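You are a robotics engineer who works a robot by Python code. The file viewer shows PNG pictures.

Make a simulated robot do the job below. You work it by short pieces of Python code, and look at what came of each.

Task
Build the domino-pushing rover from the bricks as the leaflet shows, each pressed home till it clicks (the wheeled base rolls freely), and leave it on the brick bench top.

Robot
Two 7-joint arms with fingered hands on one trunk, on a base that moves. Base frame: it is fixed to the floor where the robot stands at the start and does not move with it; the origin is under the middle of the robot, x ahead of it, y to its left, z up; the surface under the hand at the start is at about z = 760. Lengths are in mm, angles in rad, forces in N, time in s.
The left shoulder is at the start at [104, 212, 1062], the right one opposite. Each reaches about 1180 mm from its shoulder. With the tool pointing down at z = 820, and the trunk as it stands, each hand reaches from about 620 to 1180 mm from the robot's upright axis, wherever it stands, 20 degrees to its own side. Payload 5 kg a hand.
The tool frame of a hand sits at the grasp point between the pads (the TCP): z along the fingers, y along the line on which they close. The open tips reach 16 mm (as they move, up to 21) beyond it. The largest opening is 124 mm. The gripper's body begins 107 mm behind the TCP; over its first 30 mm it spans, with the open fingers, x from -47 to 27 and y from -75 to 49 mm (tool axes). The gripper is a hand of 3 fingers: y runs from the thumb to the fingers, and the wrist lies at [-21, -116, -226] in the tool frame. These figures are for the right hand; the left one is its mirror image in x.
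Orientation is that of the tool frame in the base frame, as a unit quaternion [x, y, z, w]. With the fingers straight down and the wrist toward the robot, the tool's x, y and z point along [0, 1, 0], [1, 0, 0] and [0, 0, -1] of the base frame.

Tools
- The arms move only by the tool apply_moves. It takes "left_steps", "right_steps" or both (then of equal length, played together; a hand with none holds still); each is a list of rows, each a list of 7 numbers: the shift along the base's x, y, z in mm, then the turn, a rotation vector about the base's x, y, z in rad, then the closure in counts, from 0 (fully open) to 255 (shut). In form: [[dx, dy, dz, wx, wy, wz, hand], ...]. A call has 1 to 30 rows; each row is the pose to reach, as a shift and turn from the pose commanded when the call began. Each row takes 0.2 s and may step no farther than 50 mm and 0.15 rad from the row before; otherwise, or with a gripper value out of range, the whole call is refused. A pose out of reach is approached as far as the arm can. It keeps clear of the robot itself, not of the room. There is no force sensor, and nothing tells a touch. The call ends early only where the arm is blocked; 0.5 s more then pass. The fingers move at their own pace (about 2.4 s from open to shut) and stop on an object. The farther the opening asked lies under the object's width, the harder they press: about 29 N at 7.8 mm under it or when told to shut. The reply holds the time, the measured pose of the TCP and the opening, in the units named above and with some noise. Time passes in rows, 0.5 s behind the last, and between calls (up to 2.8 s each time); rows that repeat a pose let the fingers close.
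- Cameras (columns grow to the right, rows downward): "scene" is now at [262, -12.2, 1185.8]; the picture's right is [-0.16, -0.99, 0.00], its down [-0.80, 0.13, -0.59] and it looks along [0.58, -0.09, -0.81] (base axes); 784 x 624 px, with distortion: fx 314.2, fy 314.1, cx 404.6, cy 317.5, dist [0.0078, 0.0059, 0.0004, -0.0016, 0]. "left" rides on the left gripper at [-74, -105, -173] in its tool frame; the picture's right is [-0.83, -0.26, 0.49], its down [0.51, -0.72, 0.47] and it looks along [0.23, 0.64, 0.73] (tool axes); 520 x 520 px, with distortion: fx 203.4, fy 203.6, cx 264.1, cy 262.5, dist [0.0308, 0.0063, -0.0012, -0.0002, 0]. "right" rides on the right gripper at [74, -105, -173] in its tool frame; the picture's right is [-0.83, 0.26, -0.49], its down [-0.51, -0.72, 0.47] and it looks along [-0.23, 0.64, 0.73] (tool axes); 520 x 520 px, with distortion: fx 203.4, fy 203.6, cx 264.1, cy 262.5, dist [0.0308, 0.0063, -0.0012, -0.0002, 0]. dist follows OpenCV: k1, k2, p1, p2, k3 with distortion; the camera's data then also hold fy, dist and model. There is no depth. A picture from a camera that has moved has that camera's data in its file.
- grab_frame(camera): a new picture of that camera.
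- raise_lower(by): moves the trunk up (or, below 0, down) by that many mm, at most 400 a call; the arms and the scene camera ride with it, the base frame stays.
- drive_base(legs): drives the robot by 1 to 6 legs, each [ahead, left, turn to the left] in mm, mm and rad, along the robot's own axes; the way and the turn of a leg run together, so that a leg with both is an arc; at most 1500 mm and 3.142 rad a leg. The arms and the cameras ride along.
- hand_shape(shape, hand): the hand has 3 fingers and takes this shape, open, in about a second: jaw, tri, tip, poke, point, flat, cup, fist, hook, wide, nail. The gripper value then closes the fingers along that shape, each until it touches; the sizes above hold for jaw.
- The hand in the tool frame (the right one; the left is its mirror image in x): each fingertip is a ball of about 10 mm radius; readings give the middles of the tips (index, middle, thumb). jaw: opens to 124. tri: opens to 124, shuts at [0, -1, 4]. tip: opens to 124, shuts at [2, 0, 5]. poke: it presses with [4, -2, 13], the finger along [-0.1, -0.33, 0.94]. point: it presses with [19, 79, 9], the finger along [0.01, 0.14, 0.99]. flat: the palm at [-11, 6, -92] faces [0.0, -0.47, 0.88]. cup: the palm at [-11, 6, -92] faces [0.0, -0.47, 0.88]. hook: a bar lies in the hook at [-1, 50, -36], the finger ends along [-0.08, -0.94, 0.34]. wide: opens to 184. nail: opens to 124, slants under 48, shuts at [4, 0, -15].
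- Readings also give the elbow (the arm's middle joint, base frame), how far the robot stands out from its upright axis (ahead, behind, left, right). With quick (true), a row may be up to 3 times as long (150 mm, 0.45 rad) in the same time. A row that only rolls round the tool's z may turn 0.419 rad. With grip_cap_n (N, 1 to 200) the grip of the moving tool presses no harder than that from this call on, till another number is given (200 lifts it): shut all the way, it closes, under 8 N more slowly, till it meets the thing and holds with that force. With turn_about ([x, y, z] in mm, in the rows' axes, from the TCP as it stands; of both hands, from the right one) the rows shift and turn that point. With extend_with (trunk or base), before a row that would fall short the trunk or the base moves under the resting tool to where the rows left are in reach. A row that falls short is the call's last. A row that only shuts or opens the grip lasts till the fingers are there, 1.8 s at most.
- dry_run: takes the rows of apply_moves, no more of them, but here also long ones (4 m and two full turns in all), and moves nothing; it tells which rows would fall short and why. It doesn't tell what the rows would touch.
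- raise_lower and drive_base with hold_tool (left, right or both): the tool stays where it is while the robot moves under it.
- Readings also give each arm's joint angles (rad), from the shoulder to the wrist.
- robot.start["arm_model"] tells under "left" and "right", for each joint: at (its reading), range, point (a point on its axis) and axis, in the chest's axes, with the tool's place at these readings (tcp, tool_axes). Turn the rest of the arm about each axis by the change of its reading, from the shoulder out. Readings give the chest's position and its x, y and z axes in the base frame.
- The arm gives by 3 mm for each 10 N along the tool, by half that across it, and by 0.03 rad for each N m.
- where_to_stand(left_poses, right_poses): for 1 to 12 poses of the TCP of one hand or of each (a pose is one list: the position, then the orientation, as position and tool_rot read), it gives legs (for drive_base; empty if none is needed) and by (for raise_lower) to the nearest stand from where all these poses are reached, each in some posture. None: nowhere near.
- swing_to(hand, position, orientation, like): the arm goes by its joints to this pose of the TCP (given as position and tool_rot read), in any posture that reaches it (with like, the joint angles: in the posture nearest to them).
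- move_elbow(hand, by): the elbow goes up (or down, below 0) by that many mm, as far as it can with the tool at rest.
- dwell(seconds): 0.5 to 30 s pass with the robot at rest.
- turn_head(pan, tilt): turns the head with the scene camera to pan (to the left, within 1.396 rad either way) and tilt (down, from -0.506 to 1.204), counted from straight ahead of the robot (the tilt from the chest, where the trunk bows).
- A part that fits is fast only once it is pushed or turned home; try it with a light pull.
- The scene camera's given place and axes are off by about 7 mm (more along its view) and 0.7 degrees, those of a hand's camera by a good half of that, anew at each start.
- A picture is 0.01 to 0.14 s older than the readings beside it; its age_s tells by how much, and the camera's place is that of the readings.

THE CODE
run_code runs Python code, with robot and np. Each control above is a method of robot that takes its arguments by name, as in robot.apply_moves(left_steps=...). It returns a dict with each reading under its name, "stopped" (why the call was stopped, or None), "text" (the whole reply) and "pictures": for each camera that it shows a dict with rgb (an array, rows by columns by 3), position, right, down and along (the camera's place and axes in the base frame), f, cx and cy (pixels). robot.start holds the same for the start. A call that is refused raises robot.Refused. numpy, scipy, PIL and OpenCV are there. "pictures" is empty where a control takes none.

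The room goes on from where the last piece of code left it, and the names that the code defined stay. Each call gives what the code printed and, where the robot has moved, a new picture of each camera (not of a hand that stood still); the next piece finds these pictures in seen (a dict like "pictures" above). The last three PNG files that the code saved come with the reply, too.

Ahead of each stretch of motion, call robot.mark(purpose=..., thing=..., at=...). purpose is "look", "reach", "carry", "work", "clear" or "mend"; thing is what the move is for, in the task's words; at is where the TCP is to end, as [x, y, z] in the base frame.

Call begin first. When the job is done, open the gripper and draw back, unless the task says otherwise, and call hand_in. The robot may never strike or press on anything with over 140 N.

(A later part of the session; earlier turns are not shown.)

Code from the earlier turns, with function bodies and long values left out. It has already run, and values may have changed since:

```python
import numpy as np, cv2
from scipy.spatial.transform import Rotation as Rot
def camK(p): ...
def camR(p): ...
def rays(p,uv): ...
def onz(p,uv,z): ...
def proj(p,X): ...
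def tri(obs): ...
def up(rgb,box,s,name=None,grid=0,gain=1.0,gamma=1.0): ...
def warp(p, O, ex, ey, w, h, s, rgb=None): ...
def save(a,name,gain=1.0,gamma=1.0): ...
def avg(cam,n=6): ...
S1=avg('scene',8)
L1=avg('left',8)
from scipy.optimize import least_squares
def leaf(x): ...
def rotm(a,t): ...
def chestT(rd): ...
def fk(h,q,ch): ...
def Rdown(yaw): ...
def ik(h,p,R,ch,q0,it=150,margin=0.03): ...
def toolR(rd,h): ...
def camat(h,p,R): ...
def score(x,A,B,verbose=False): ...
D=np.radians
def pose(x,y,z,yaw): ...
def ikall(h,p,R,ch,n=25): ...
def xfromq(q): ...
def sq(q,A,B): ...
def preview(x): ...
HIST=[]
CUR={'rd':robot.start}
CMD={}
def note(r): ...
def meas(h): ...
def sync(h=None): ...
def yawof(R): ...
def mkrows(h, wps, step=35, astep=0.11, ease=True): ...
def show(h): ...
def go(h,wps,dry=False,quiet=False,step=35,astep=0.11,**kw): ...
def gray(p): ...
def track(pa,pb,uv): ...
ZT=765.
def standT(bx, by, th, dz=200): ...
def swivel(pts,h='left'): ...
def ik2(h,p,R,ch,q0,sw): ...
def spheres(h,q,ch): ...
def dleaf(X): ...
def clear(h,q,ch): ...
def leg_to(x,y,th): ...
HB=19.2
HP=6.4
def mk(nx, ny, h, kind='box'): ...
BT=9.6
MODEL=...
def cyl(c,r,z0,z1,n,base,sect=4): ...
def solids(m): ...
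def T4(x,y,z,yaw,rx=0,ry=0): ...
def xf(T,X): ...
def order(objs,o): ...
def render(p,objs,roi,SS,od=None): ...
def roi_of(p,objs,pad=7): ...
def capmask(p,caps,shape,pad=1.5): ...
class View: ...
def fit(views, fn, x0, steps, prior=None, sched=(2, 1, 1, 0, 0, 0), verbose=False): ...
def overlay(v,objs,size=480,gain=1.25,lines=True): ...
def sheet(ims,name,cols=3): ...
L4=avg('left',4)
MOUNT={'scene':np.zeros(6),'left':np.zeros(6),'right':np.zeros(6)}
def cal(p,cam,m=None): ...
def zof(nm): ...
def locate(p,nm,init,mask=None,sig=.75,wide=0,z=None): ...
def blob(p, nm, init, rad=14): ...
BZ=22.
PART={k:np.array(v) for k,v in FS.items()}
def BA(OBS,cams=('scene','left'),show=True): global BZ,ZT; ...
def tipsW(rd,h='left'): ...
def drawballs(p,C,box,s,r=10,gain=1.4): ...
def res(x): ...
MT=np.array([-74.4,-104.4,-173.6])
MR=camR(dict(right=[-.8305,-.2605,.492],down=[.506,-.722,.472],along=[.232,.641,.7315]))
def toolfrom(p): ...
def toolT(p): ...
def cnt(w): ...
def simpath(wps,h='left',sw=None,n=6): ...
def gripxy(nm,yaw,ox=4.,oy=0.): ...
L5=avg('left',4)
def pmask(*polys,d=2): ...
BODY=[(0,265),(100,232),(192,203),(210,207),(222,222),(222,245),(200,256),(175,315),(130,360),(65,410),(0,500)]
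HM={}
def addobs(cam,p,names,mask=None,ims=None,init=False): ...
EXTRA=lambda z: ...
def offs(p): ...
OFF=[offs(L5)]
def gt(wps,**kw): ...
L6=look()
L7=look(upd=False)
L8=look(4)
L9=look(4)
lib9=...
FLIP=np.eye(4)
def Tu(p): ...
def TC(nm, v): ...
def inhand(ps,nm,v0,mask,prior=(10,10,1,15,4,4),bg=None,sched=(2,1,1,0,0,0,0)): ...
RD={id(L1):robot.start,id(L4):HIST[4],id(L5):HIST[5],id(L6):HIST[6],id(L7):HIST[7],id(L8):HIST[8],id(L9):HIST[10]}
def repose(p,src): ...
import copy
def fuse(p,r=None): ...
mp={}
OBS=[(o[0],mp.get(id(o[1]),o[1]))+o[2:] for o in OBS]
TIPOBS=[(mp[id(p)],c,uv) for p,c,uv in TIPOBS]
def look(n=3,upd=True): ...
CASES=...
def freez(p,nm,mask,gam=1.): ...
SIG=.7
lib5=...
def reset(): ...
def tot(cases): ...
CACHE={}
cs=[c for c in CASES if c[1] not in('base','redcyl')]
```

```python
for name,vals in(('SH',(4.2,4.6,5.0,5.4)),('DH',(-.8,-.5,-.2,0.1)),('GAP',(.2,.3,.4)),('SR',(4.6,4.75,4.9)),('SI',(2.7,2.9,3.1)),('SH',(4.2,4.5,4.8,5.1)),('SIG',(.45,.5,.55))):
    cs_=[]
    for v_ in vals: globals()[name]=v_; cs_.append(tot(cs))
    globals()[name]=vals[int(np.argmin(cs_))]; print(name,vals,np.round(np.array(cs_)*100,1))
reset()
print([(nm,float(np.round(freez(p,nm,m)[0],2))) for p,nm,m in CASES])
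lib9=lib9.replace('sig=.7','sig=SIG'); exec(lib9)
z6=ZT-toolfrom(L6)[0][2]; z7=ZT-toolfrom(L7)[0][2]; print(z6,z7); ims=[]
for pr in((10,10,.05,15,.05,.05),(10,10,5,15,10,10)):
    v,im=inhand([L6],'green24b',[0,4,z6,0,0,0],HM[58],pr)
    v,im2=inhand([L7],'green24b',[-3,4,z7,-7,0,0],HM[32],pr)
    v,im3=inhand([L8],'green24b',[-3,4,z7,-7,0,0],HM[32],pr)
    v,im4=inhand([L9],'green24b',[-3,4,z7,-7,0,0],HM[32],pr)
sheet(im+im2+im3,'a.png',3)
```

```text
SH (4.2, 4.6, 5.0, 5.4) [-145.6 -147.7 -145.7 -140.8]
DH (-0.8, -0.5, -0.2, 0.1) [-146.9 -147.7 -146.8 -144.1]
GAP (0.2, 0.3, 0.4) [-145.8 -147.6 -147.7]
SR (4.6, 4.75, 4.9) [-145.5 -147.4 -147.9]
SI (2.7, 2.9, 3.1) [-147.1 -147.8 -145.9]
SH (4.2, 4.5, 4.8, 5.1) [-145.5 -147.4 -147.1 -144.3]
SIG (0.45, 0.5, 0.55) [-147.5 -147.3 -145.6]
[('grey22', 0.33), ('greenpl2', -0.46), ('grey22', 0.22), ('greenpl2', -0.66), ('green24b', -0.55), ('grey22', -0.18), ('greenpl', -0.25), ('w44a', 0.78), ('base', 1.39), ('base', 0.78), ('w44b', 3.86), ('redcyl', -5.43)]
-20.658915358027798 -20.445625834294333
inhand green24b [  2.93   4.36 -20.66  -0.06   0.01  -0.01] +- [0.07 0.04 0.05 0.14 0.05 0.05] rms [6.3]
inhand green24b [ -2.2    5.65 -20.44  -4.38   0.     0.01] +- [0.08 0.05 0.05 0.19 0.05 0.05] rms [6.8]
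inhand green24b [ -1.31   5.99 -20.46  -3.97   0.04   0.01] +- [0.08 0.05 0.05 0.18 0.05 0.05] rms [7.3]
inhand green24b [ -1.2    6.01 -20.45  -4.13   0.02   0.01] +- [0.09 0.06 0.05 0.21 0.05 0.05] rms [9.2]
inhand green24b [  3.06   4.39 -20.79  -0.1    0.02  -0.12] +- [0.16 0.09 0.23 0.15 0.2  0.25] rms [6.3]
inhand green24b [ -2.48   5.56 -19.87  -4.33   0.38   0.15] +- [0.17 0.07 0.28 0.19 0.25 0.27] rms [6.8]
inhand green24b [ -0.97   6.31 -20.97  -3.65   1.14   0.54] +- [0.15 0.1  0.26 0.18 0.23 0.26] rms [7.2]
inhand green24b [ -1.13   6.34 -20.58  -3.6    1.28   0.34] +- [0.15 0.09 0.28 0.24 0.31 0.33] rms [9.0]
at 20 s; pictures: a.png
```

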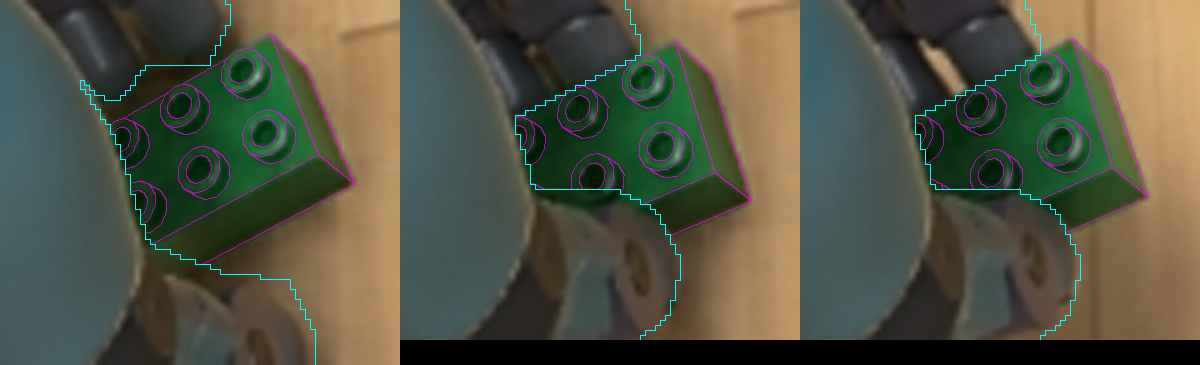

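```python
RR=7.6; reset()
lib10=r'''
def col(i,n=2): return (i+(n-1)/2-3.5)*16
Z0=BT
PLACE=dict(green24b=(col(2),0,Z0),green24a=(col(0),0,Z0),red26=(col(4,6),0,Z0),greenpl=(col(5),0,Z0+HP),blackpl=(col(5),0,Z0+2*HP),
 w44a=(col(0,4),0,Z0+HB),w44b=(col(4,4),0,Z0+HB),dg22=(col(0),0,Z0+HB+HP),teal=(col(3),0,Z0+HB+HP),gslope=(col(6),0,Z0+HB+HP),
 grey22=(col(0),0,Z0+2*HB+HP),w24=(col(3),0,Z0+2*HB+HP),black22=(col(0),0,Z0+3*HB+HP),redcyl=(col(4,1),24,Z0+2*HB+2*HP),blue=(col(3),-16,Z0+2*HB+2*HP),
 greenpl2=(col(0),0,Z0+4*HB+HP),wslope=(col(0),0,Z0+4*HB+2*HP),y1=(col(1,1),24,Z0+4*HB+2*HP),y2=(col(1,1),-24,Z0+4*HB+2*HP))
def TR(r): return T4(r[0],r[1],ZT+BZ+r[3],D(r[2]))
def rover(r): T=TR(r); return [('base',T)]+[(n,T@T4(*PLACE[n],0)) for n in BUILT]
def want(nm,r,v,dz,rot=0,off=(0,0)):
    x,y,z=PLACE[nm]; T=TR(r)@T4(x+off[0],y+off[1],z+dz,D(rot))@np.linalg.inv(TC(nm,v))@np.linalg.inv(FLIP); return T[:3,3],T[:3,:3]
def rel(nm,r,T,rot=0):
    x,y,z=PLACE[nm]; E=np.linalg.inv(TR(r)@T4(x,y,z,D(rot)))@T; return np.r_[E[:3,3],np.degrees(Rot.from_matrix(E[:3,:3]).as_rotvec())[[2,0,1]]]
def both(p,nm,r0,v0,mask,pr=(3,3,3,.6),pv=(1,1,.4,1.5,1,1),rot=0,sched=(1,1,0,0,0,0),size=640):
    fn=lambda x,k: rover(x[:4])+[(nm,Tu(p)@TC(nm,x[4:]))]
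    x0=np.r_[r0[:3],0,v0]; vw=View(cal(p,'left'),fn(x0,0),mask=mask,sig=SIG,pad=7,SS=5)
    x,sd=fit([vw],fn,x0,(.3,.3,.3,.3,.3,.3,.3,.6,1,1),prior=np.r_[pr,pv],sched=sched)
    print('rover',x[:4],'+-',sd[:4],'hand',x[4:],'+-',sd[4:],'rms %.1f'%vw.rms); print('  REL(x,y,z,yaw,rx,ry)',rel(nm,x[:4],Tu(p)@TC(nm,x[4:]),rot))
    return x[:4],x[4:],[overlay(vw,fn(x,0),size),overlay(vw,fn(x,0),size,lines=False)]
'''
open('lib10.py','w').write(lib10); exec(lib10); BUILT=[]
ROV=np.r_[PART['base'][:2],-75.4,0]; VH=np.array([-1.1,6.3,-20.7,-3.65,1.1,.4]); OFF[0]=offs(L9)
ph,Rh=want('green24b',ROV,VH,12); print(ph,yawof(Rh),ROV)
wps=[(ph+[25,0,22],Rh,None,30),(ph,Rh,None,15)]
simpath(wps); r=gt(wps); H1=look(4)
up(H1['rgb'],(190,200,380,390),5,'a.png',grid=20,gain=1.3)
```

```text
[689.23 125.64 822.87] -71.74616031561666 [698.72 113.03 -75.4    0.  ]
  sim [714.23 125.64 844.87] True [ 1.09  0.59 -0.47  1.59  1.26 -1.46 -0.75] sw 44 leaf/wall/bench [286.  98. 117.]
  sim [689.23 125.64 822.87] True [ 1.02  0.61 -0.47  1.65  1.25 -1.43 -0.74] sw 45 leaf/wall/bench [287. 213. 105.]
left t 23.5 pos [690.2 124.4 823.6] err [ 0.78 -1.1   1.13] yaw -71.7 rerr(deg) [-0.37  0.03  0.04] w 24.0 q [ 1.07  0.68 -0.58  1.65  1.33 -1.34 -0.72] elb [291.4, 438.2, 957.1] tips [[-8.2, 20.8, 5.8], [14.7, 21.7, 4.3], [0.0, -25.6, 3.4]]
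  true [690.51 124.77 823.77] yaw -71.61 tilt [-1.03 -1.07] cmd-true [-1.09  0.73 -1.3 ]
at 24 s; pictures: scene, left, a.png
```

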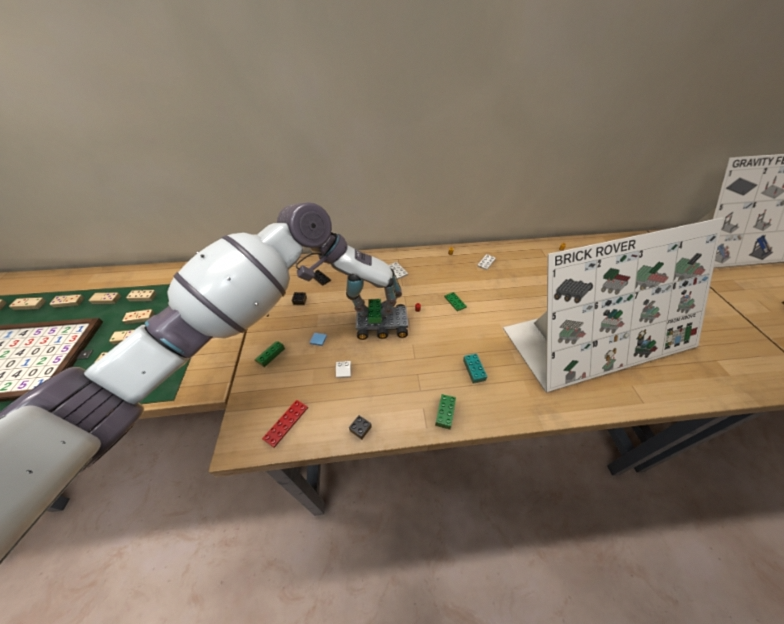

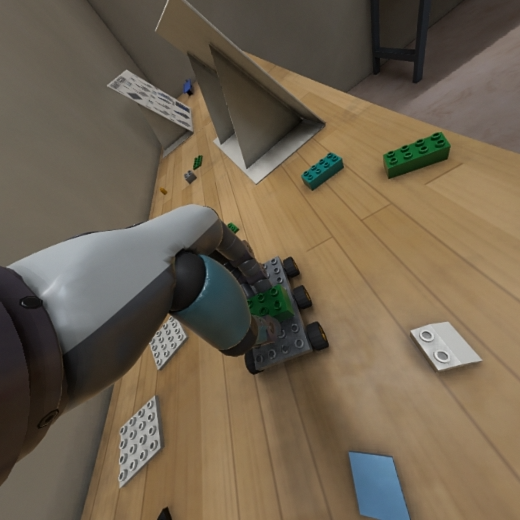

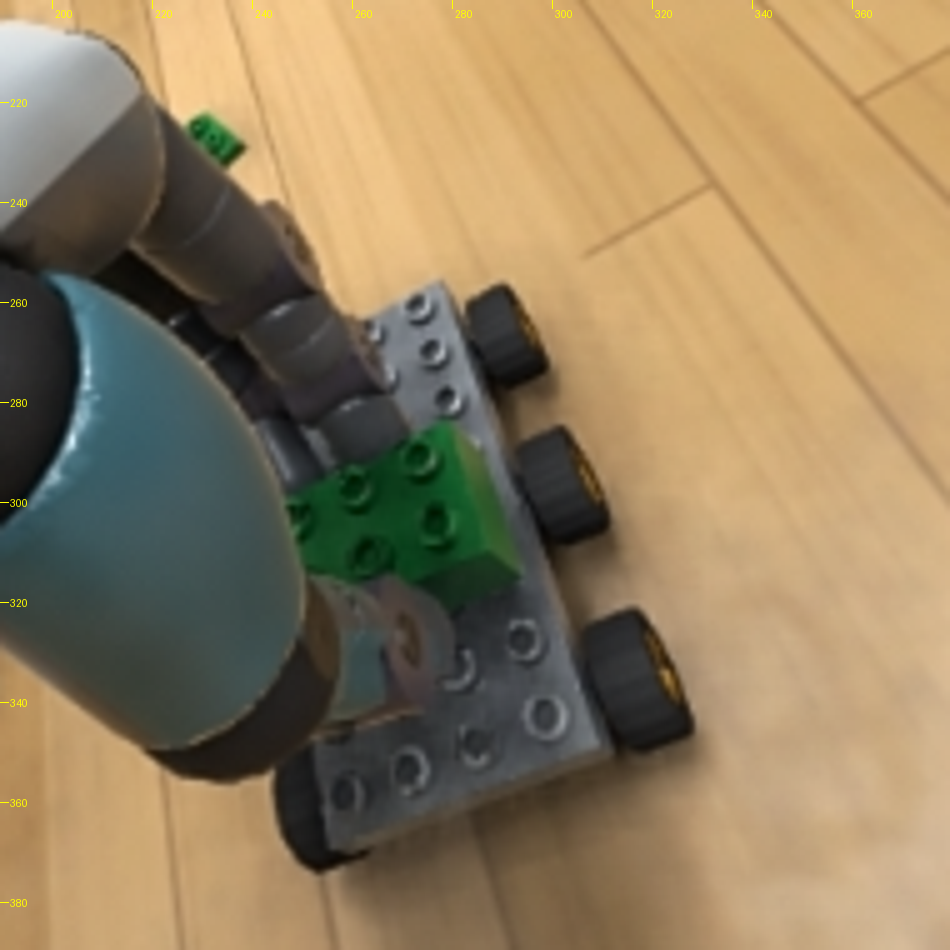

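```python
HM[32]=pmask(BODY,[(170,250),(205,254),(228,272),(245,298),(250,315),(258,315),(266,315),(274,319),(279,328),(277,337),(272,343),(252,347),(236,356),(222,353),(170,315)],[(200,210),(222,220),(242,240),(247,240),(253,256),(265,268),(267,277),(271,285),(258,292),(247,297),(225,275),(200,256)],d=1)
lib5=lib5.replace("(v*np.array([.95,.9,1])+np.array([0,0,-h]),n,17)","(v*np.array([UX,UY,UH/h])+np.array([0,0,-UH]),n,17)").replace("h=m['h']+DH;S=[]","h=m['h']+DH;S=[];zb=BB if m['kind']=='base' else 0").replace("else: body=prism([(-a,0),(a,0),(a,h),(-a,h)]","else: body=prism([(-a,zb),(a,zb),(a,h),(-a,h)]")
lib5=lib5.replace("GAP=0.1; SI=2.6; RR=7.9; DH=0.","GAP=0.35; SI=2.9; RR=7.6; DH=-0.5; UX=.95; UY=.9; UH=9.; BB=0.").replace("SR=4.8; SH=3.4","SR=4.85; SH=4.55"); exec(lib5); SIG=.48
addobs('left',H1,['teal','green24a','wslope','w44a','grey22','greenpl2'],HM[32]); BA(OBS,show=False)
Tb=Tu(H1)@TC('green24b',VH)
def totb():
    reset(); c=[]
    for key,p,cam,mask,extra in(('h',H1,'left',HM[32],[('green24b',Tb)]),('9',L9,'left',None,[]),('1',L1,'left',None,[]),('s',S1,'scene',None,[])):
        fn=lambda v,k:[('base',T4(v[0],v[1],ZT+BZ,D(v[2])))]+extra
        x=CACHE.get(key,PART['base']); vw=View(cal(p,cam),fn(x,0),mask=mask,sig=SIG if cam=='left' else .7,pad=7,SS=5); v,sd=fit([vw],fn,x,(.3,.3,.4),prior=(50,50,30),sched=(0,) if key in CACHE else (1,1,0,0)); CACHE[key]=v
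        c.append(np.log(vw.cost))
    return np.mean(c)
totb()
for rep in range(2):
  for name,st in(('WY0',1),('WY1',1),('WR',.5),('WX',.5),('WZ',1),('BB',1),('BZ',.5),('UH',3)):
    b=globals()[name]; vals=[b+st*k/(rep+1) for k in(-2,-1,0,1,2)]; cs_=[]
    for v_ in vals: globals()[name]=v_; cs_.append(totb())
    globals()[name]=vals[int(np.argmin(cs_))]; print(name,globals()[name],np.round(np.array(cs_)*100,1))
reset(); print(CACHE['h'],CACHE['9'],CACHE['1'],CACHE['s'])
ROV,V1,ims=both(H1,'green24b',ROV,VH,HM[32]); sheet(ims,'a.png')
```

```text
teal [ 608.01 -127.83  113.85] moved [ 1.02 -1.23 -0.09] rms 9.6
green24a [491.35 -73.85  86.32] moved [ 0.69 -1.12 -0.09] rms 8.0
wslope [545.68 164.73 194.85] moved [-0.39 -0.82  0.33] rms 10.6
w44a [902.01 249.08  35.85] moved [0.07 0.08 0.17] rms 12.6
grey22 [ 998.96 -379.27   31.33] moved [ 0.18 -0.17  1.15] rms 10.3
greenpl2 [ 996.53 -469.11    7.77] moved [ 1.22 -2.06  0.34] rms 10.0
scene [-0.43 -1.76 23.21  3.46 -4.35  5.22] +- [0.56 0.6  0.7  0.44 0.59 0.45]
left [-0.    0.44 -4.74 -0.42 -1.96 -1.46] +- [0.45 0.49 0.64 0.48 0.55 0.44]
ZT,BZ 758.8760045887119 22.063959905151954 [0.83 0.34]
rms 0.17225777603162562
WY0 34.0 [-112.3 -112.8 -112.8 -114.3 -113. ]
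WY1 46.0 [ -99.1 -104.3 -114.3 -109.4  -98.1]
WR 13.5 [-105.6 -111.  -114.3 -114.1 -109.3]
WX 49.0 [-113.8 -115.7 -114.4 -110.5 -106.8]
WZ -8.5 [-106.7 -112.8 -115.8 -113.3 -107.9]
BB -1.0 [-115.9 -116.5 -115.8 -114.6 -113.4]
BZ 23.063959905151954 [-112.  -114.6 -116.3 -117.  -117.1]
UH 9.0 [-116.7 -117.1 -117.7 -117.4 -117.4]
WY0 34.0 [-116.4 -117.3 -117.9 -117.2 -115.8]
WY1 46.0 [-107.  -112.5 -117.7 -116.  -109.6]
WR 13.75 [-113.1 -115.6 -117.6 -118.3 -117. ]
WX 48.75 [-117.6 -118.6 -118.3 -116.8 -114.7]
WZ -9.0 [-116.8 -118.7 -118.5 -117.1 -114.6]
BB -1.5 [-118.3 -118.7 -118.7 -118.6 -118. ]
BZ 22.813959905151954 [-118.  -118.8 -118.5 -117.9 -117.5]
UH 9.0 [-117.7 -118.6 -118.8 -118.7 -118.5]
[698.83 112.28 -75.09] [698.63 112.56 -75.34] [698.67 112.58 -75.17] [698.76 112.29 -75.16]
rover [698.84 112.3  -75.08  -0.01] +- [0.05 0.05 0.03 0.09] hand [ -1.04   6.23 -20.7   -4.44   1.06   1.67] +- [0.21 0.12 0.3  0.36 0.43 0.5 ] rms 10.5
  REL(x,y,z,yaw,rx,ry) [ 0.38  1.02 11.64 -0.99 -0.32  0.96]
at 24 s; pictures: a.png
```

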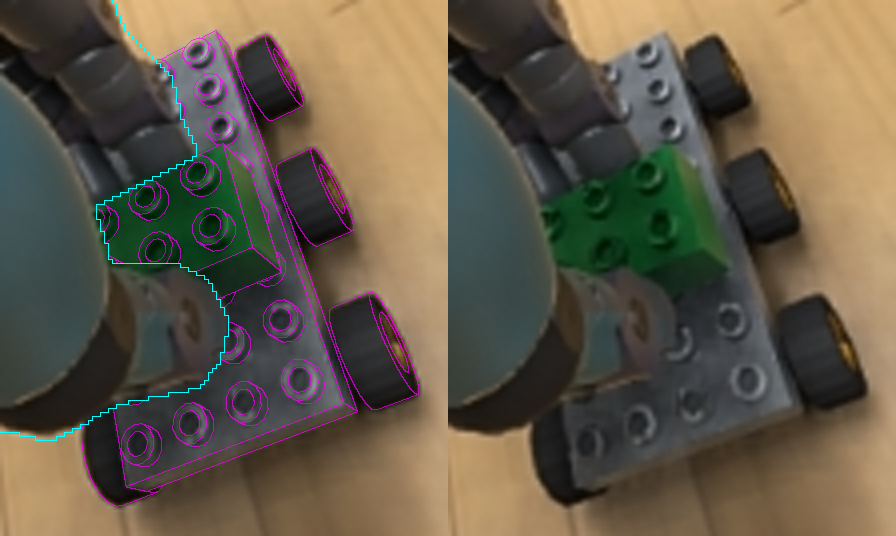

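```python
VH=np.array([-1.07,6.27,-20.7,-3.95,1.1,.8]); OFF[0]=offs(H1)
p1,R1_=want('green24b',ROV,VH,6); p2,_=want('green24b',ROV,VH,1.0)
r=gt([(p1,R1_,None,6),(p2,R1_,None,2.5)]); H2=look(4,upd=False)
print('wanted',p2)
ROV2,V2,ims=both(H2,'green24b',ROV,VH,HM[32],pv=(2,2,1.5,3,3,3)); sheet(ims,'a.png')
```

```text
left t 24.5 pos [690.2 123.6 815.6] err [ 2.   -2.07  3.79] yaw -71.0 rerr(deg) [-0.25 -0.18  0.25] w 24.2 q [ 1.06  0.68 -0.58  1.65  1.32 -1.32 -0.72] elb [286.6, 436.8, 953.3] tips [[-8.2, 20.8, 5.8], [14.7, 21.7, 4.3], [0.0, -25.6, 3.4]]
  true [690.06 124.05 815.25] yaw -71.07 tilt [-0.49 -0.96] cmd-true [-1.86  1.62 -3.44]
wanted [689.28 124.94 813.12]
rover [699.51 110.75 -75.04   0.38] +- [0.05 0.05 0.03 0.09] hand [ -0.76   6.4  -20.95  -4.08   1.21   0.92] +- [0.3  0.15 0.4  0.45 0.64 0.65] rms 10.4
  REL(x,y,z,yaw,rx,ry) [-0.36  0.56  2.54 -0.12  0.42  0.19]
at 25 s; pictures: scene, left, a.png
```

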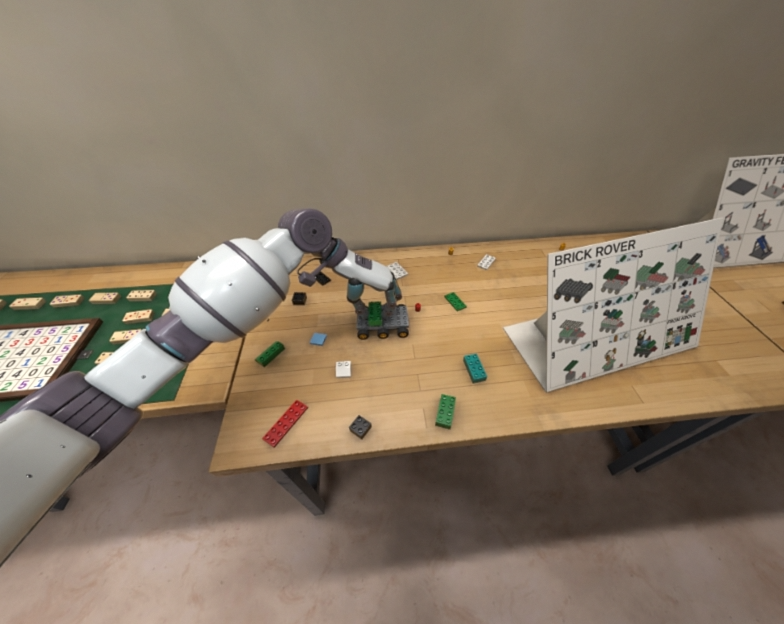

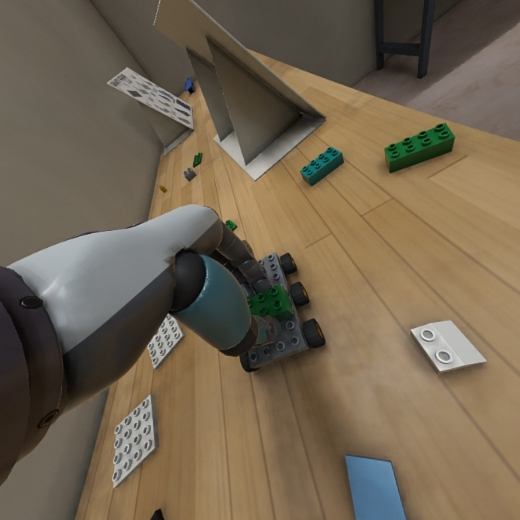

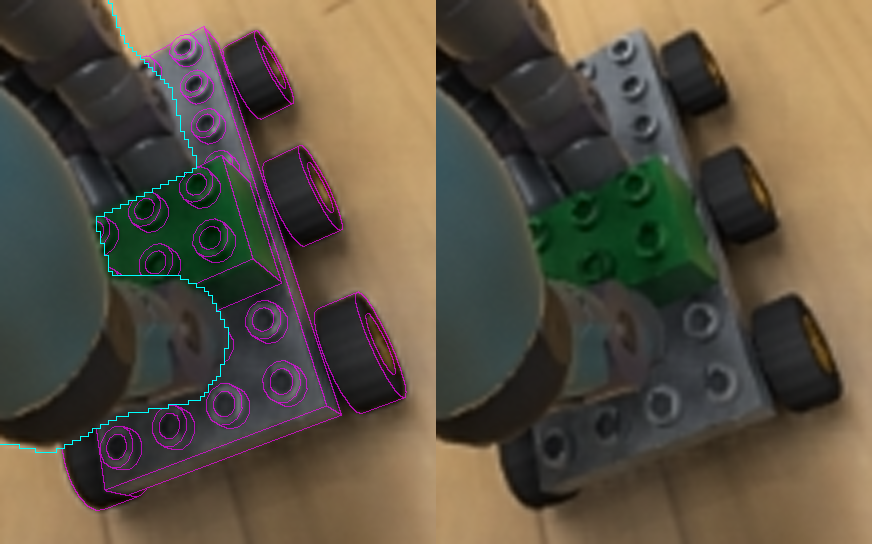

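```python
lib11=r'''
LOOSE=[k for k in PART if k!='base']
def anchor(p,mask,names=None,maxn=6):
    # correct the camera's place by the loose parts that it sees
    q=cal(p,'left'); cand=[]
    for nm in (names or LOOSE):
        if nm in('gslope','redcyl','y1','y2'): continue
        T=T4(PART[nm][0],PART[nm][1],ZT,D(PART[nm][2])); d=T[:3,3]-q['position']
        if d@q['along']<60: continue
        solids(MODEL[nm]); U=proj(q,xf(T,MODEL[nm]['V']))
        if U.min()<6 or U.max()>513: continue
        Ui=U.astype(int)
        if mask[Ui[:,1],Ui[:,0]].mean()>.15: continue
        cand.append((np.linalg.norm(d),nm,T))
    cand=sorted(cand,key=lambda c:c[0])[:maxn]; obs=[]
    for d,nm,T in cand:
        if d>560: continue
        v,sd,vw,ob=locate(q,nm,PART[nm],mask=mask,sig=SIG); h=MODEL[nm]['h']*.75
        obs.append((np.r_[PART[nm][:2],ZT+h],proj(q,np.r_[v[:2],ZT+h])[0]))
    def mv(x):
        w=dict(p); t,R=toolfrom(p); R=Rot.from_rotvec(x[3:]/1000).as_matrix()@R; w['position']=t+x[:3]+R@MT; w['right'],w['down'],w['along']=MR@R.T; return w
    f=lambda x:np.r_[np.ravel([proj(cal(mv(x),'left'),X)[0]-uv for X,uv in obs])/.3,x[:3]/.7,x[3:]/1.2]
    s=least_squares(f,np.zeros(6),loss='soft_l1',f_scale=2); w=mv(s.x)
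    print('  anchor n=%d'%len(obs),s.x,'true',toolfrom(w)[0]); return w
'''
open('lib11.py','w').write(lib11); exec(lib11); LOOSE.remove('green24b')
H1a=anchor(H1,HM[32]); H2a=anchor(H2,HM[32])
robot.mark(purpose='work',thing='green 2x4 brick',at=[float(v) for v in p2])
r=gt([(p2-[0,0,5],None,None,2.5)]); H3=anchor(look(4,upd=False),HM[32])
ROV2,V2,ims=both(H3,'green24b',ROV2,VH,HM[32],pv=(2,2,1.5,3,3,3)); sheet(ims,'a.png')
```

```text
anchor n=4 [ 0.01  0.05 -0.02  0.03 -0.05 -0.79] true [690.51 124.82 823.75]
  anchor n=4 [-0.27  0.13 -0.39 -0.09  0.02 -1.69] true [689.79 124.18 814.87]
left t 25.3 pos [690.2 123.6 815.2] err [ 2.   -2.07  8.39] yaw -71.2 rerr(deg) [-0.22 -0.4   0.  ] w 24.1 q [ 1.06  0.68 -0.58  1.65  1.32 -1.31 -0.72] elb [284.5, 437.2, 956.1] tips [[-8.2, 20.8, 5.8], [14.7, 21.7, 4.3], [0.0, -25.6, 3.4]]
  true [690.25 123.76 814.8 ] yaw -71.16 tilt [-0.29 -1.02] cmd-true [-2.05  1.9  -7.98]
  anchor n=4 [-0.42  0.34 -0.3  -0.17  0.29 -0.47] true [689.83 124.1  814.5 ]
rover [699.2  110.86 -75.17   0.13] +- [0.05 0.05 0.03 0.09] hand [ -1.39   6.29 -19.82  -3.59   1.36   1.04] +- [0.36 0.19 0.47 0.43 0.64 0.65] rms 10.8
  REL(x,y,z,yaw,rx,ry) [-0.89  0.53  3.18  0.4   0.73  0.21]
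at 25 s; pictures: scene, a.png
```

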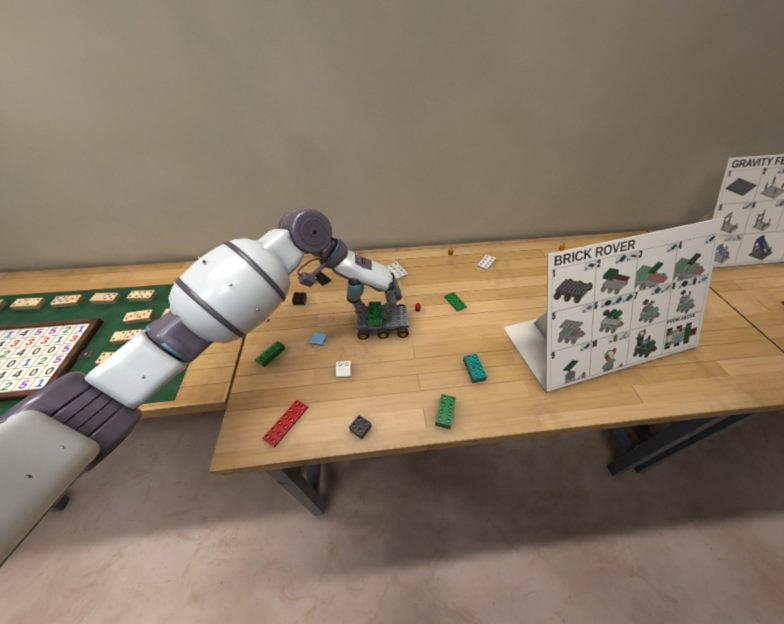

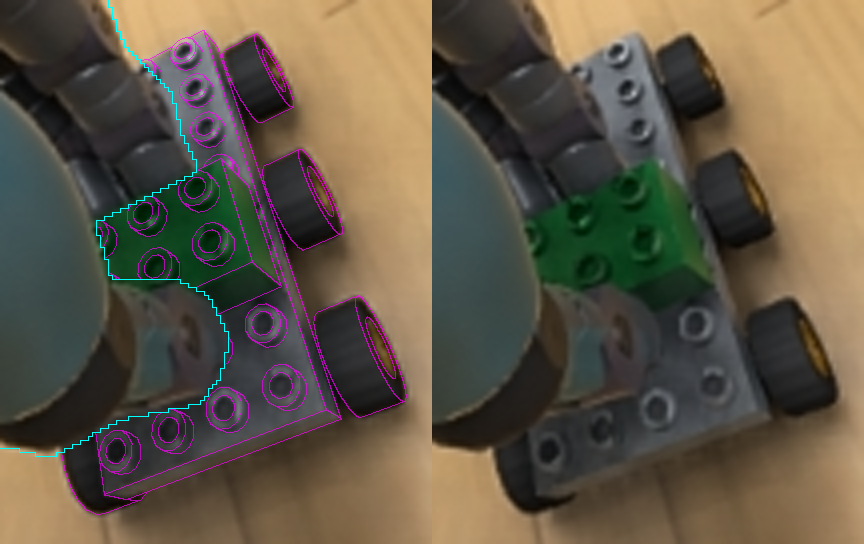

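```python
r=gt([(p2-[0,0,10],None,None,2.5)]); H4=anchor(look(4,upd=False),HM[32])
ROV2,V2,ims=both(H4,'green24b',ROV2,VH,HM[32],pv=(2,2,1.5,3,3,3))
sheet([np.array(up(p['rgb'],(240,265,320,345),7,gain=1.6)) for p in(H2,H3,H4)],'a.png')
```

```text
left t 26.0 pos [689.4 123.5 813.4] err [ 1.2  -2.17 11.59] yaw -71.2 rerr(deg) [-0.31 -0.54  0.  ] w 24.4 q [ 1.06  0.68 -0.58  1.65  1.32 -1.31 -0.72] elb [281.9, 436.4, 954.8] tips [[-8.2, 20.8, 5.8], [14.7, 21.7, 4.3], [0.0, -25.6, 3.4]]
  true [689.62 123.36 813.88] yaw -71.14 tilt [-0.1  -1.11] cmd-true [ -1.42   2.3  -12.06]
  anchor n=4 [ 0.31  0.01  0.05 -0.16  0.03 -0.53] true [689.92 123.38 813.93]
rover [699.3  110.17 -75.16   0.03] +- [0.05 0.05 0.03 0.09] hand [ -1.4    6.27 -19.67  -3.75   1.03   1.32] +- [0.35 0.18 0.45 0.37 0.58 0.68] rms 9.9
  REL(x,y,z,yaw,rx,ry) [-0.88  0.51  2.86  0.24  0.55  0.33]
at 26 s; pictures: scene, a.png
```

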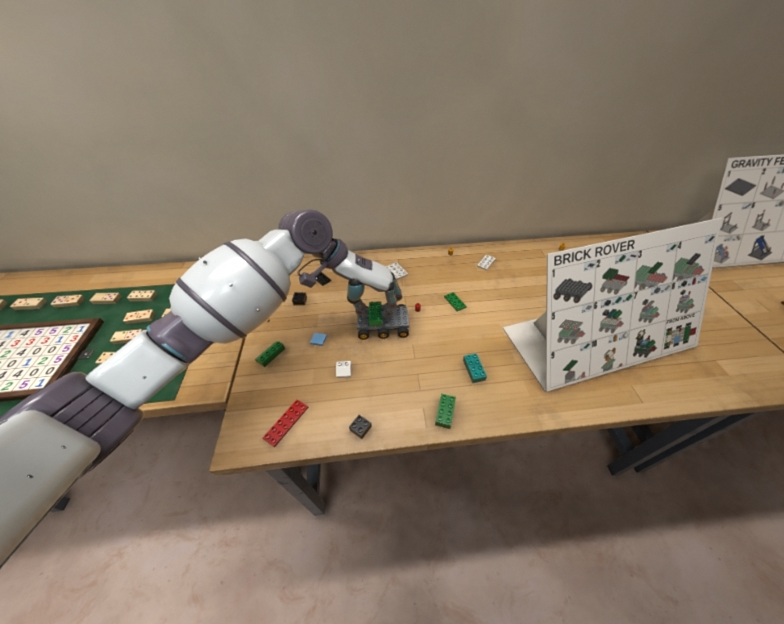

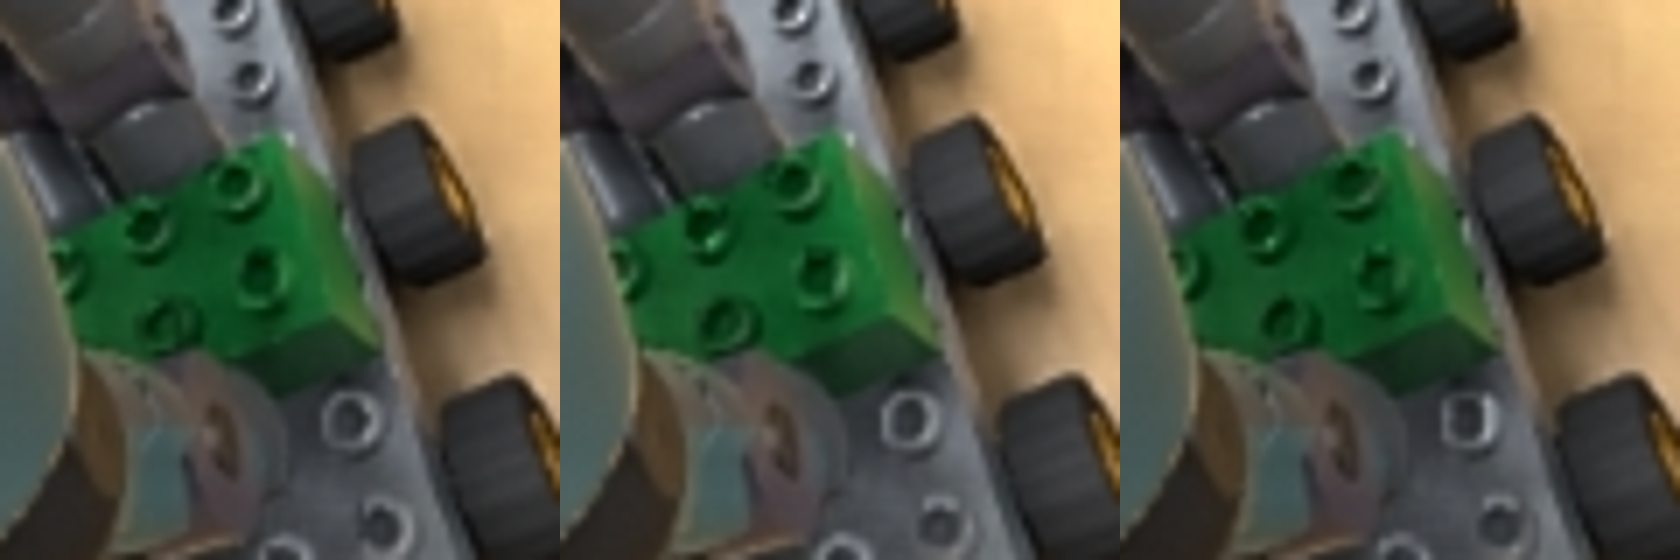

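```python
def zoom(p,objs,box,s=12,gain=1.7,cam='left'):
    class V: pass
    v=V(); v.p=cal(p,cam); v.roi=box; x0,y0,x1,y1=box; v.I0=np.asarray(p['rgb'],np.float32)[y0:y1,x0:x1]; v.ok=np.ones(v.I0.shape[:2],bool); v.od=order(objs,v.p['position'])
    sz=s*max(x1-x0,y1-y0); return [overlay(v,objs,sz,gain),overlay(v,objs,sz,gain,lines=False)]
H4=dict(H4); H4['rgb']=avg('left',10)['rgb']
ob=rover(ROV2)+[('green24b',Tu(H4)@TC('green24b',V2))]
sheet(zoom(H4,ob,(262,255,316,345),13),'a.png')
Sx=avg('scene',8); u=proj(cal(Sx,'scene'),TR(ROV2)[:3,3])[0].astype(int)
sheet(zoom(Sx,ob,(u[0]-30,u[1]-30,u[0]+20,u[1]+20),13,1.4,'scene'),'b.png')
```

```text
at 26 s; pictures: a.png, b.png
```

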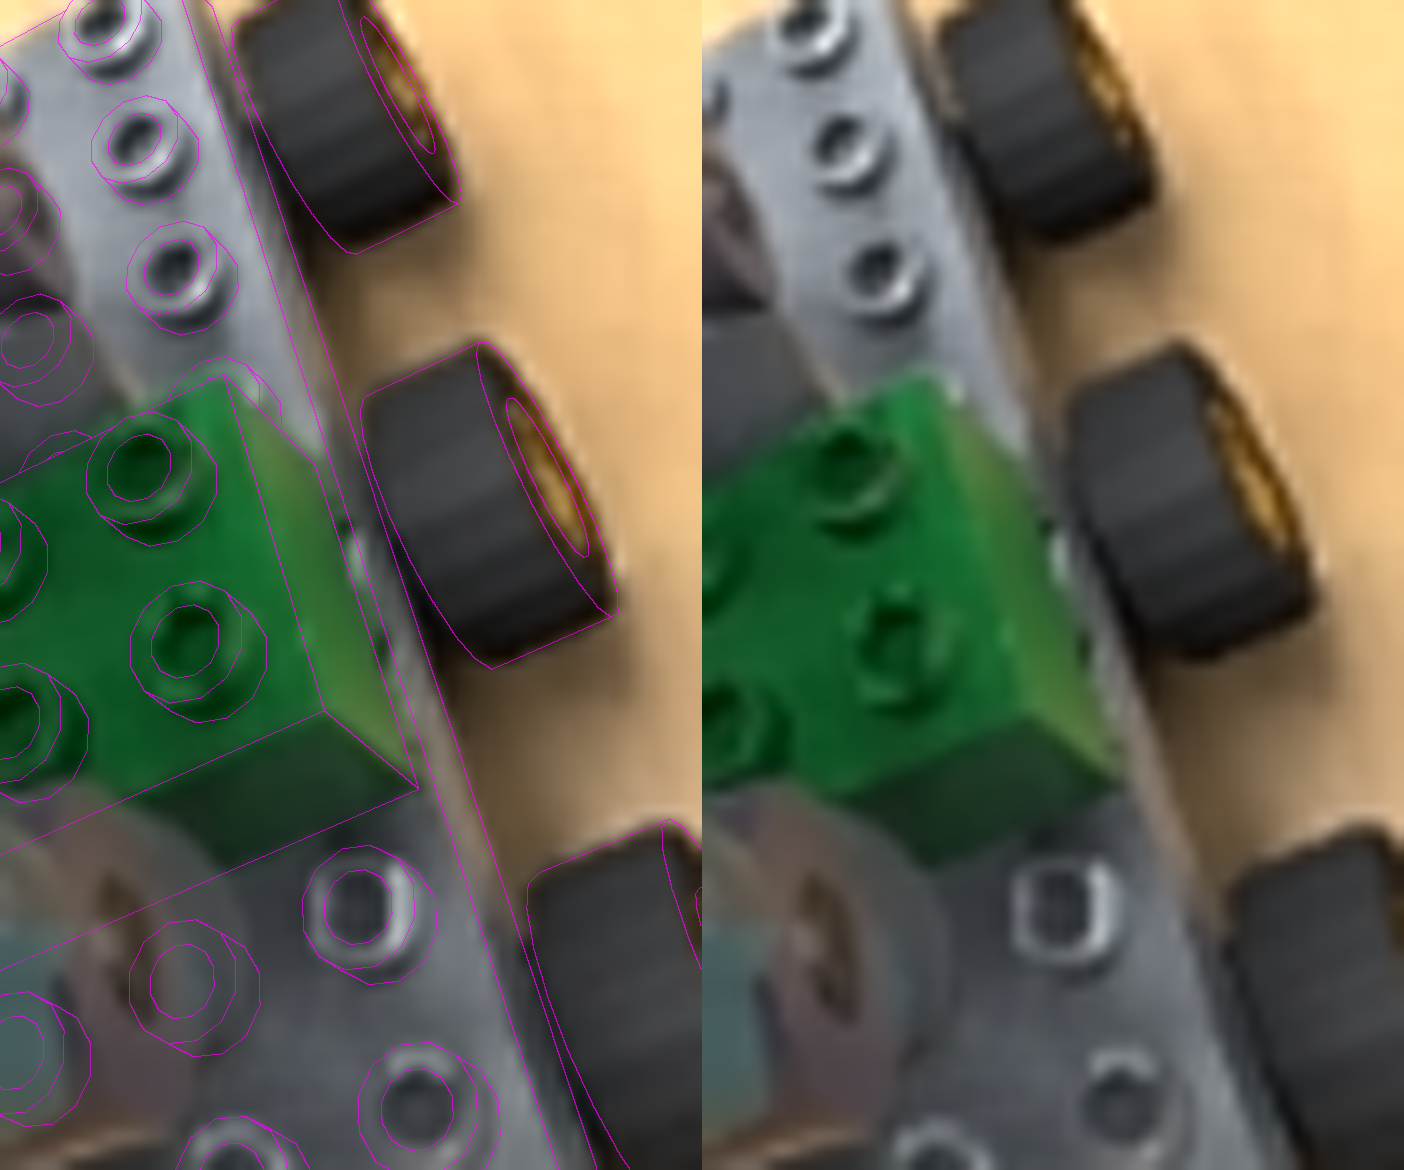

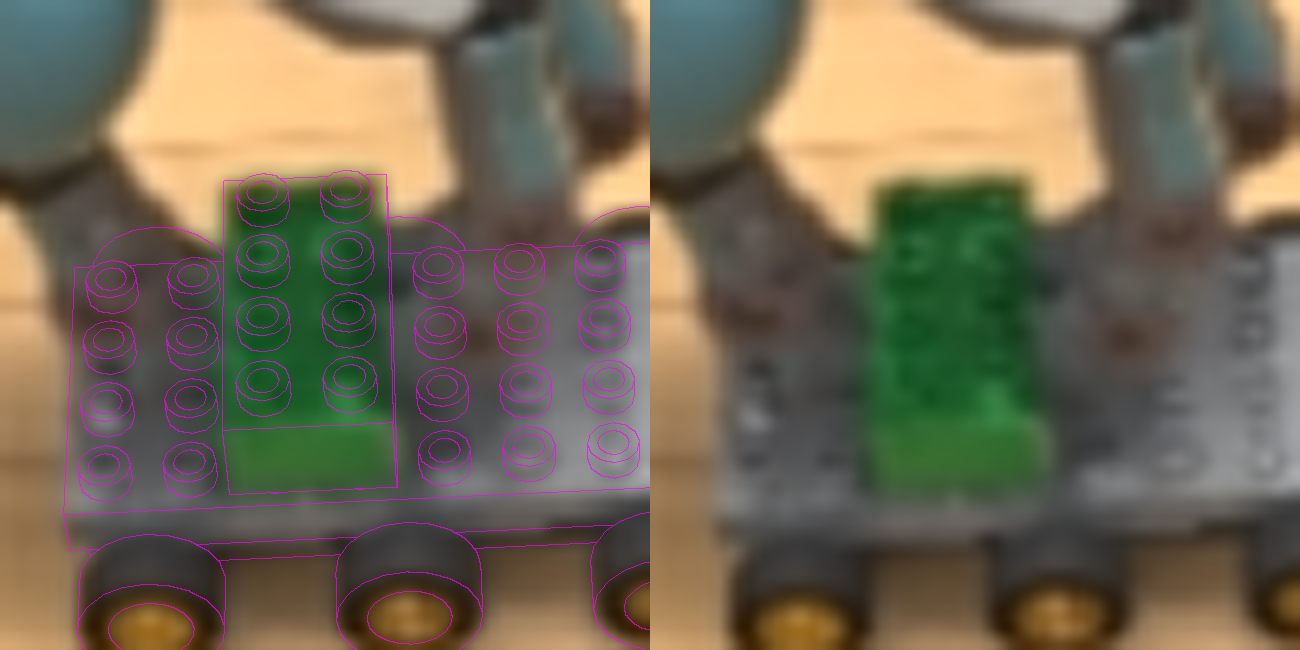

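```python
def handcaps(p,tips):
    T=toolT(p); c=[]
    for k,t in enumerate(np.array(tips,float)):
        s=1 if k<2 else -1; w=abs(t[1])
        if k<2: ch=[np.r_[t,10],np.r_[t[0],w*.7+25,-12,13],np.r_[t[0],w*.45+42,-40,13],np.r_[t[0],42,-85,16]]
        else: ch=[np.r_[t,11],np.r_[0,-(w*.75+26),-18,16],np.r_[-5,-(w*.35+44),-55,18],np.r_[0,-35,-100,26]]
        for a,b in zip(ch,ch[1:]): c.append((np.r_[xf(T,a[:3]),a[3]],np.r_[xf(T,b[:3]),b[3]]))
    return c
def two(p,ps,nm,r0,e0,mask,rot=0,pe=(5,5,5,3,1,1),smask=None,size=420):
    def fn(x,k):
        r=x[4*k:4*k+4]; xx,yy,zz=PLACE[nm]; return rover(r)+[(nm,TR(r)@T4(xx,yy,zz,D(rot))@TC(nm,x[8:]))]
    x0=np.r_[r0[:3],0,r0[:3],0,e0]; cs_=cal(ps,'scene')
    vs=[View(cal(p,'left'),fn(x0,0),mask=mask,sig=SIG,pad=7,SS=5),View(cs_,fn(x0,1),mask=smask,sig=.7,pad=7,SS=8)]
    x,sd=fit(vs,fn,x0,(.3,.3,.3,.3,.5,.5,.4,.5,.4,.4,.4,.6,1,1),prior=np.r_[3,3,3,.7,3,3,3,.5,pe],sched=(1,0,0,0,0,0))
    print('rover',x[:4],x[4:8],'REL',x[8:],'+-',sd[8:]); return x,[overlay(v,fn(x,k),size) for k,v in enumerate(vs)]
sm=capmask(cal(Sx,'scene'),handcaps(H4,CUR['rd']['left_fingertips']),(624,784),0)
ob=[('green24b',Tu(H4)@TC('green24b',V2))]; Lr=render(cal(Sx,'scene'),ob,(0,0,784,624),1); sm[Lr>0]=0
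x,ims=two(H4,Sx,'green24b',ROV2,[-.5,.5,2.5,0,0,0],HM[32],smask=sm); sheet(ims,'a.png')
def shift(pa,pb,box):
    x0,y0,x1,y1=box; a,b=[cv2.cvtColor(np.float32(p['rgb'][y0:y1,x0:x1]),cv2.COLOR_RGB2GRAY) for p in(pa,pb)]
    return cv2.findTransformECC(a,b,np.eye(2,3,dtype=np.float32),cv2.MOTION_TRANSLATION,(3,100,1e-6),None,1)[1][:,2]
for nm,box in(('brick',(252,294,284,313)),('index',(243,256,264,286)),('thumb',(252,318,278,342)),('palm',(170,235,222,300))):
    print(nm,[shift(H1,p,box) for p in(H2,H3,H4)])
```

```text
rover [699.29 110.17 -75.17   0.08] [699.89 110.37 -75.24  -0.23] REL [-1.13  0.01  3.12  0.28 -0.29  0.21] +- [0.19 0.17 0.29 0.29 0.37 0.44]
brick [array([0.08, 0.01], dtype=float32), array([-0.25, -0.05], dtype=float32), array([-0.37, -0.17], dtype=float32)]
index [array([-0.2 , -0.26], dtype=float32), array([-0.28, -0.27], dtype=float32), array([-0.34, -0.33], dtype=float32)]
thumb [array([-0.01,  0.06], dtype=float32), array([-0.04,  0.15], dtype=float32), array([-0.05,  0.14], dtype=float32)]
palm [array([-0., -0.], dtype=float32), array([-0.01, -0.  ], dtype=float32), array([-0.03, -0.03], dtype=float32)]
at 26 s; pictures: a.png
```

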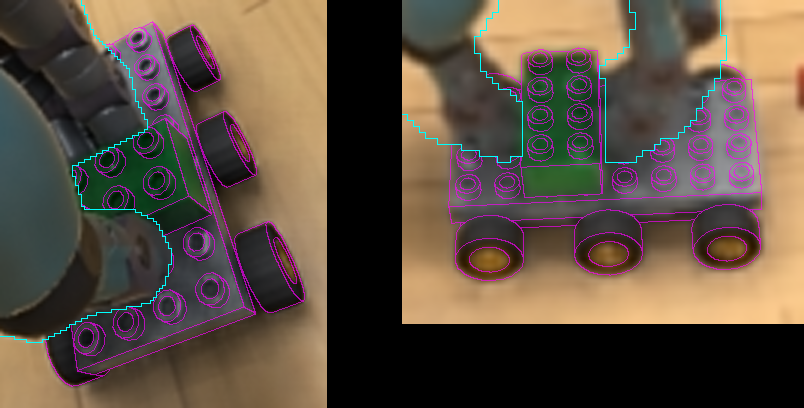

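```python
r=gt([(p2-[0,0,16],None,None,3)]); H5=anchor(look(4,upd=False),HM[32])
ROV2,V2,ims=both(H5,'green24b',ROV2,V2,HM[32],pv=(2,2,1.5,3,3,3))
for nm,box in(('brick',(252,294,284,313)),('index',(243,256,264,286)),('thumb',(252,318,278,342))):
    print(nm,[shift(H1,p,box) for p in(H4,H5)])
sheet([np.array(up(p['rgb'],(240,265,320,345),8,gain=1.6)) for p in(H4,H5)],'a.png')
```

```text
left t 26.6 pos [690.9 122.4 814.6] err [ 2.7  -3.27 18.79] yaw -71.1 rerr(deg) [-0.39 -0.78  0.14] w 25.2 q [ 1.06  0.68 -0.58  1.64  1.32 -1.31 -0.73] elb [282.9, 434.0, 952.5] tips [[-8.2, 20.8, 5.8], [14.7, 21.7, 4.3], [0.0, -25.6, 3.4]]
  true [690.65 122.92 814.17] yaw -71.09 tilt [ 0.05 -1.13] cmd-true [ -2.45   2.75 -18.36]
  anchor n=4 [-0.52 -0.11 -0.68 -0.19  0.28 -1.03] true [690.13 122.8  813.49]
rover [699.48 109.72 -75.11   0.11] +- [0.05 0.05 0.03 0.09] hand [ -1.61   6.01 -19.26  -3.9   -0.47   1.15] +- [0.34 0.19 0.44 0.36 0.56 0.66] rms 10.4
  REL(x,y,z,yaw,rx,ry) [-0.87  0.03  2.77  0.04 -0.81  0.01]
brick [array([-0.37, -0.17], dtype=float32), array([-0.61, -0.31], dtype=float32)]
index [array([-0.34, -0.33], dtype=float32), array([-0.32, -0.38], dtype=float32)]
thumb [array([-0.05,  0.14], dtype=float32), array([-0.08,  0.42], dtype=float32)]
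at 27 s; pictures: scene, a.png
```

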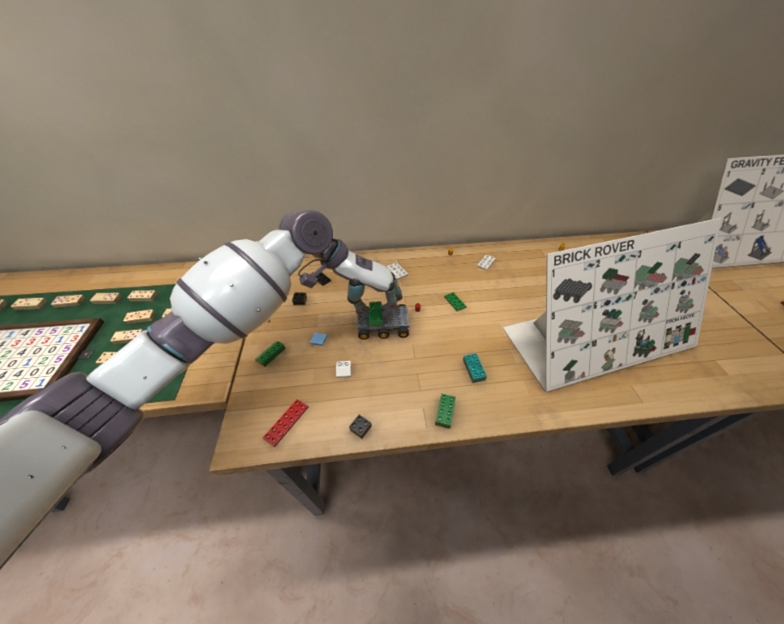

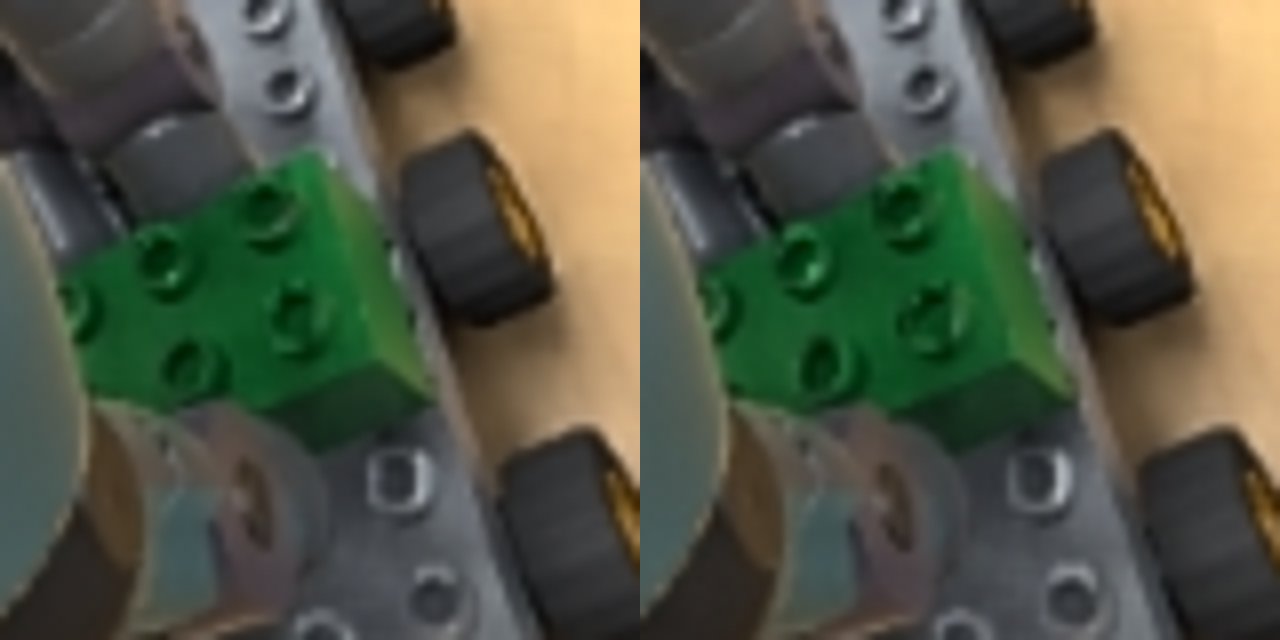

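```python
r=gt([(p2+[0,0,1],None,None,6),(p2+[0,0,6],None,None,2.5)]); H6=anchor(look(4,upd=False),HM[32])
ROV2,V2,ims=both(H6,'green24b',ROV2,VH,HM[32],pr=(3,3,3,3),pv=(2,2,1.5,3,3,3))
for nm,box in(('brick',(252,294,284,313)),('rover',(265,335,325,372))):
    print(nm,[shift(H2,p,box) for p in(H5,H6)])
sheet([np.array(up(p['rgb'],(240,255,330,375),7,gain=1.6)) for p in(H5,H6)],'a.png')
```

```text
left t 28.0 pos [689.3 123.  818.7] err [ 1.1  -2.67  0.89] yaw -71.1 rerr(deg) [-0.16 -0.05  0.13] w 24.3 q [ 1.06  0.69 -0.58  1.66  1.32 -1.32 -0.71] elb [286.0, 438.1, 952.3] tips [[-8.2, 20.8, 5.8], [14.7, 21.7, 4.3], [0.0, -25.6, 3.4]]
  true [689.26 123.16 818.92] yaw -71.10 tilt [-0.58 -0.92] cmd-true [-1.06  2.5  -1.11]
  anchor n=4 [-0.18  0.96  0.04  0.45 -0.42 -0.85] true [689.08 124.12 818.97]
rover [698.84 112.36 -75.14  -0.07] +- [0.05 0.05 0.03 0.09] hand [ -1.44   6.4  -20.41  -4.29   1.16   0.74] +- [0.33 0.19 0.47 0.38 0.61 0.66] rms 9.7
  REL(x,y,z,yaw,rx,ry) [ 0.37 -0.22  7.23 -0.3   0.33  0.09]
brick [array([-0.76, -0.28], dtype=float32), array([-0.13,  0.48], dtype=float32)]
rover [array([-0.24,  0.06], dtype=float32), array([1.24, 2.44], dtype=float32)]
at 28 s; pictures: scene, left, a.png
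```

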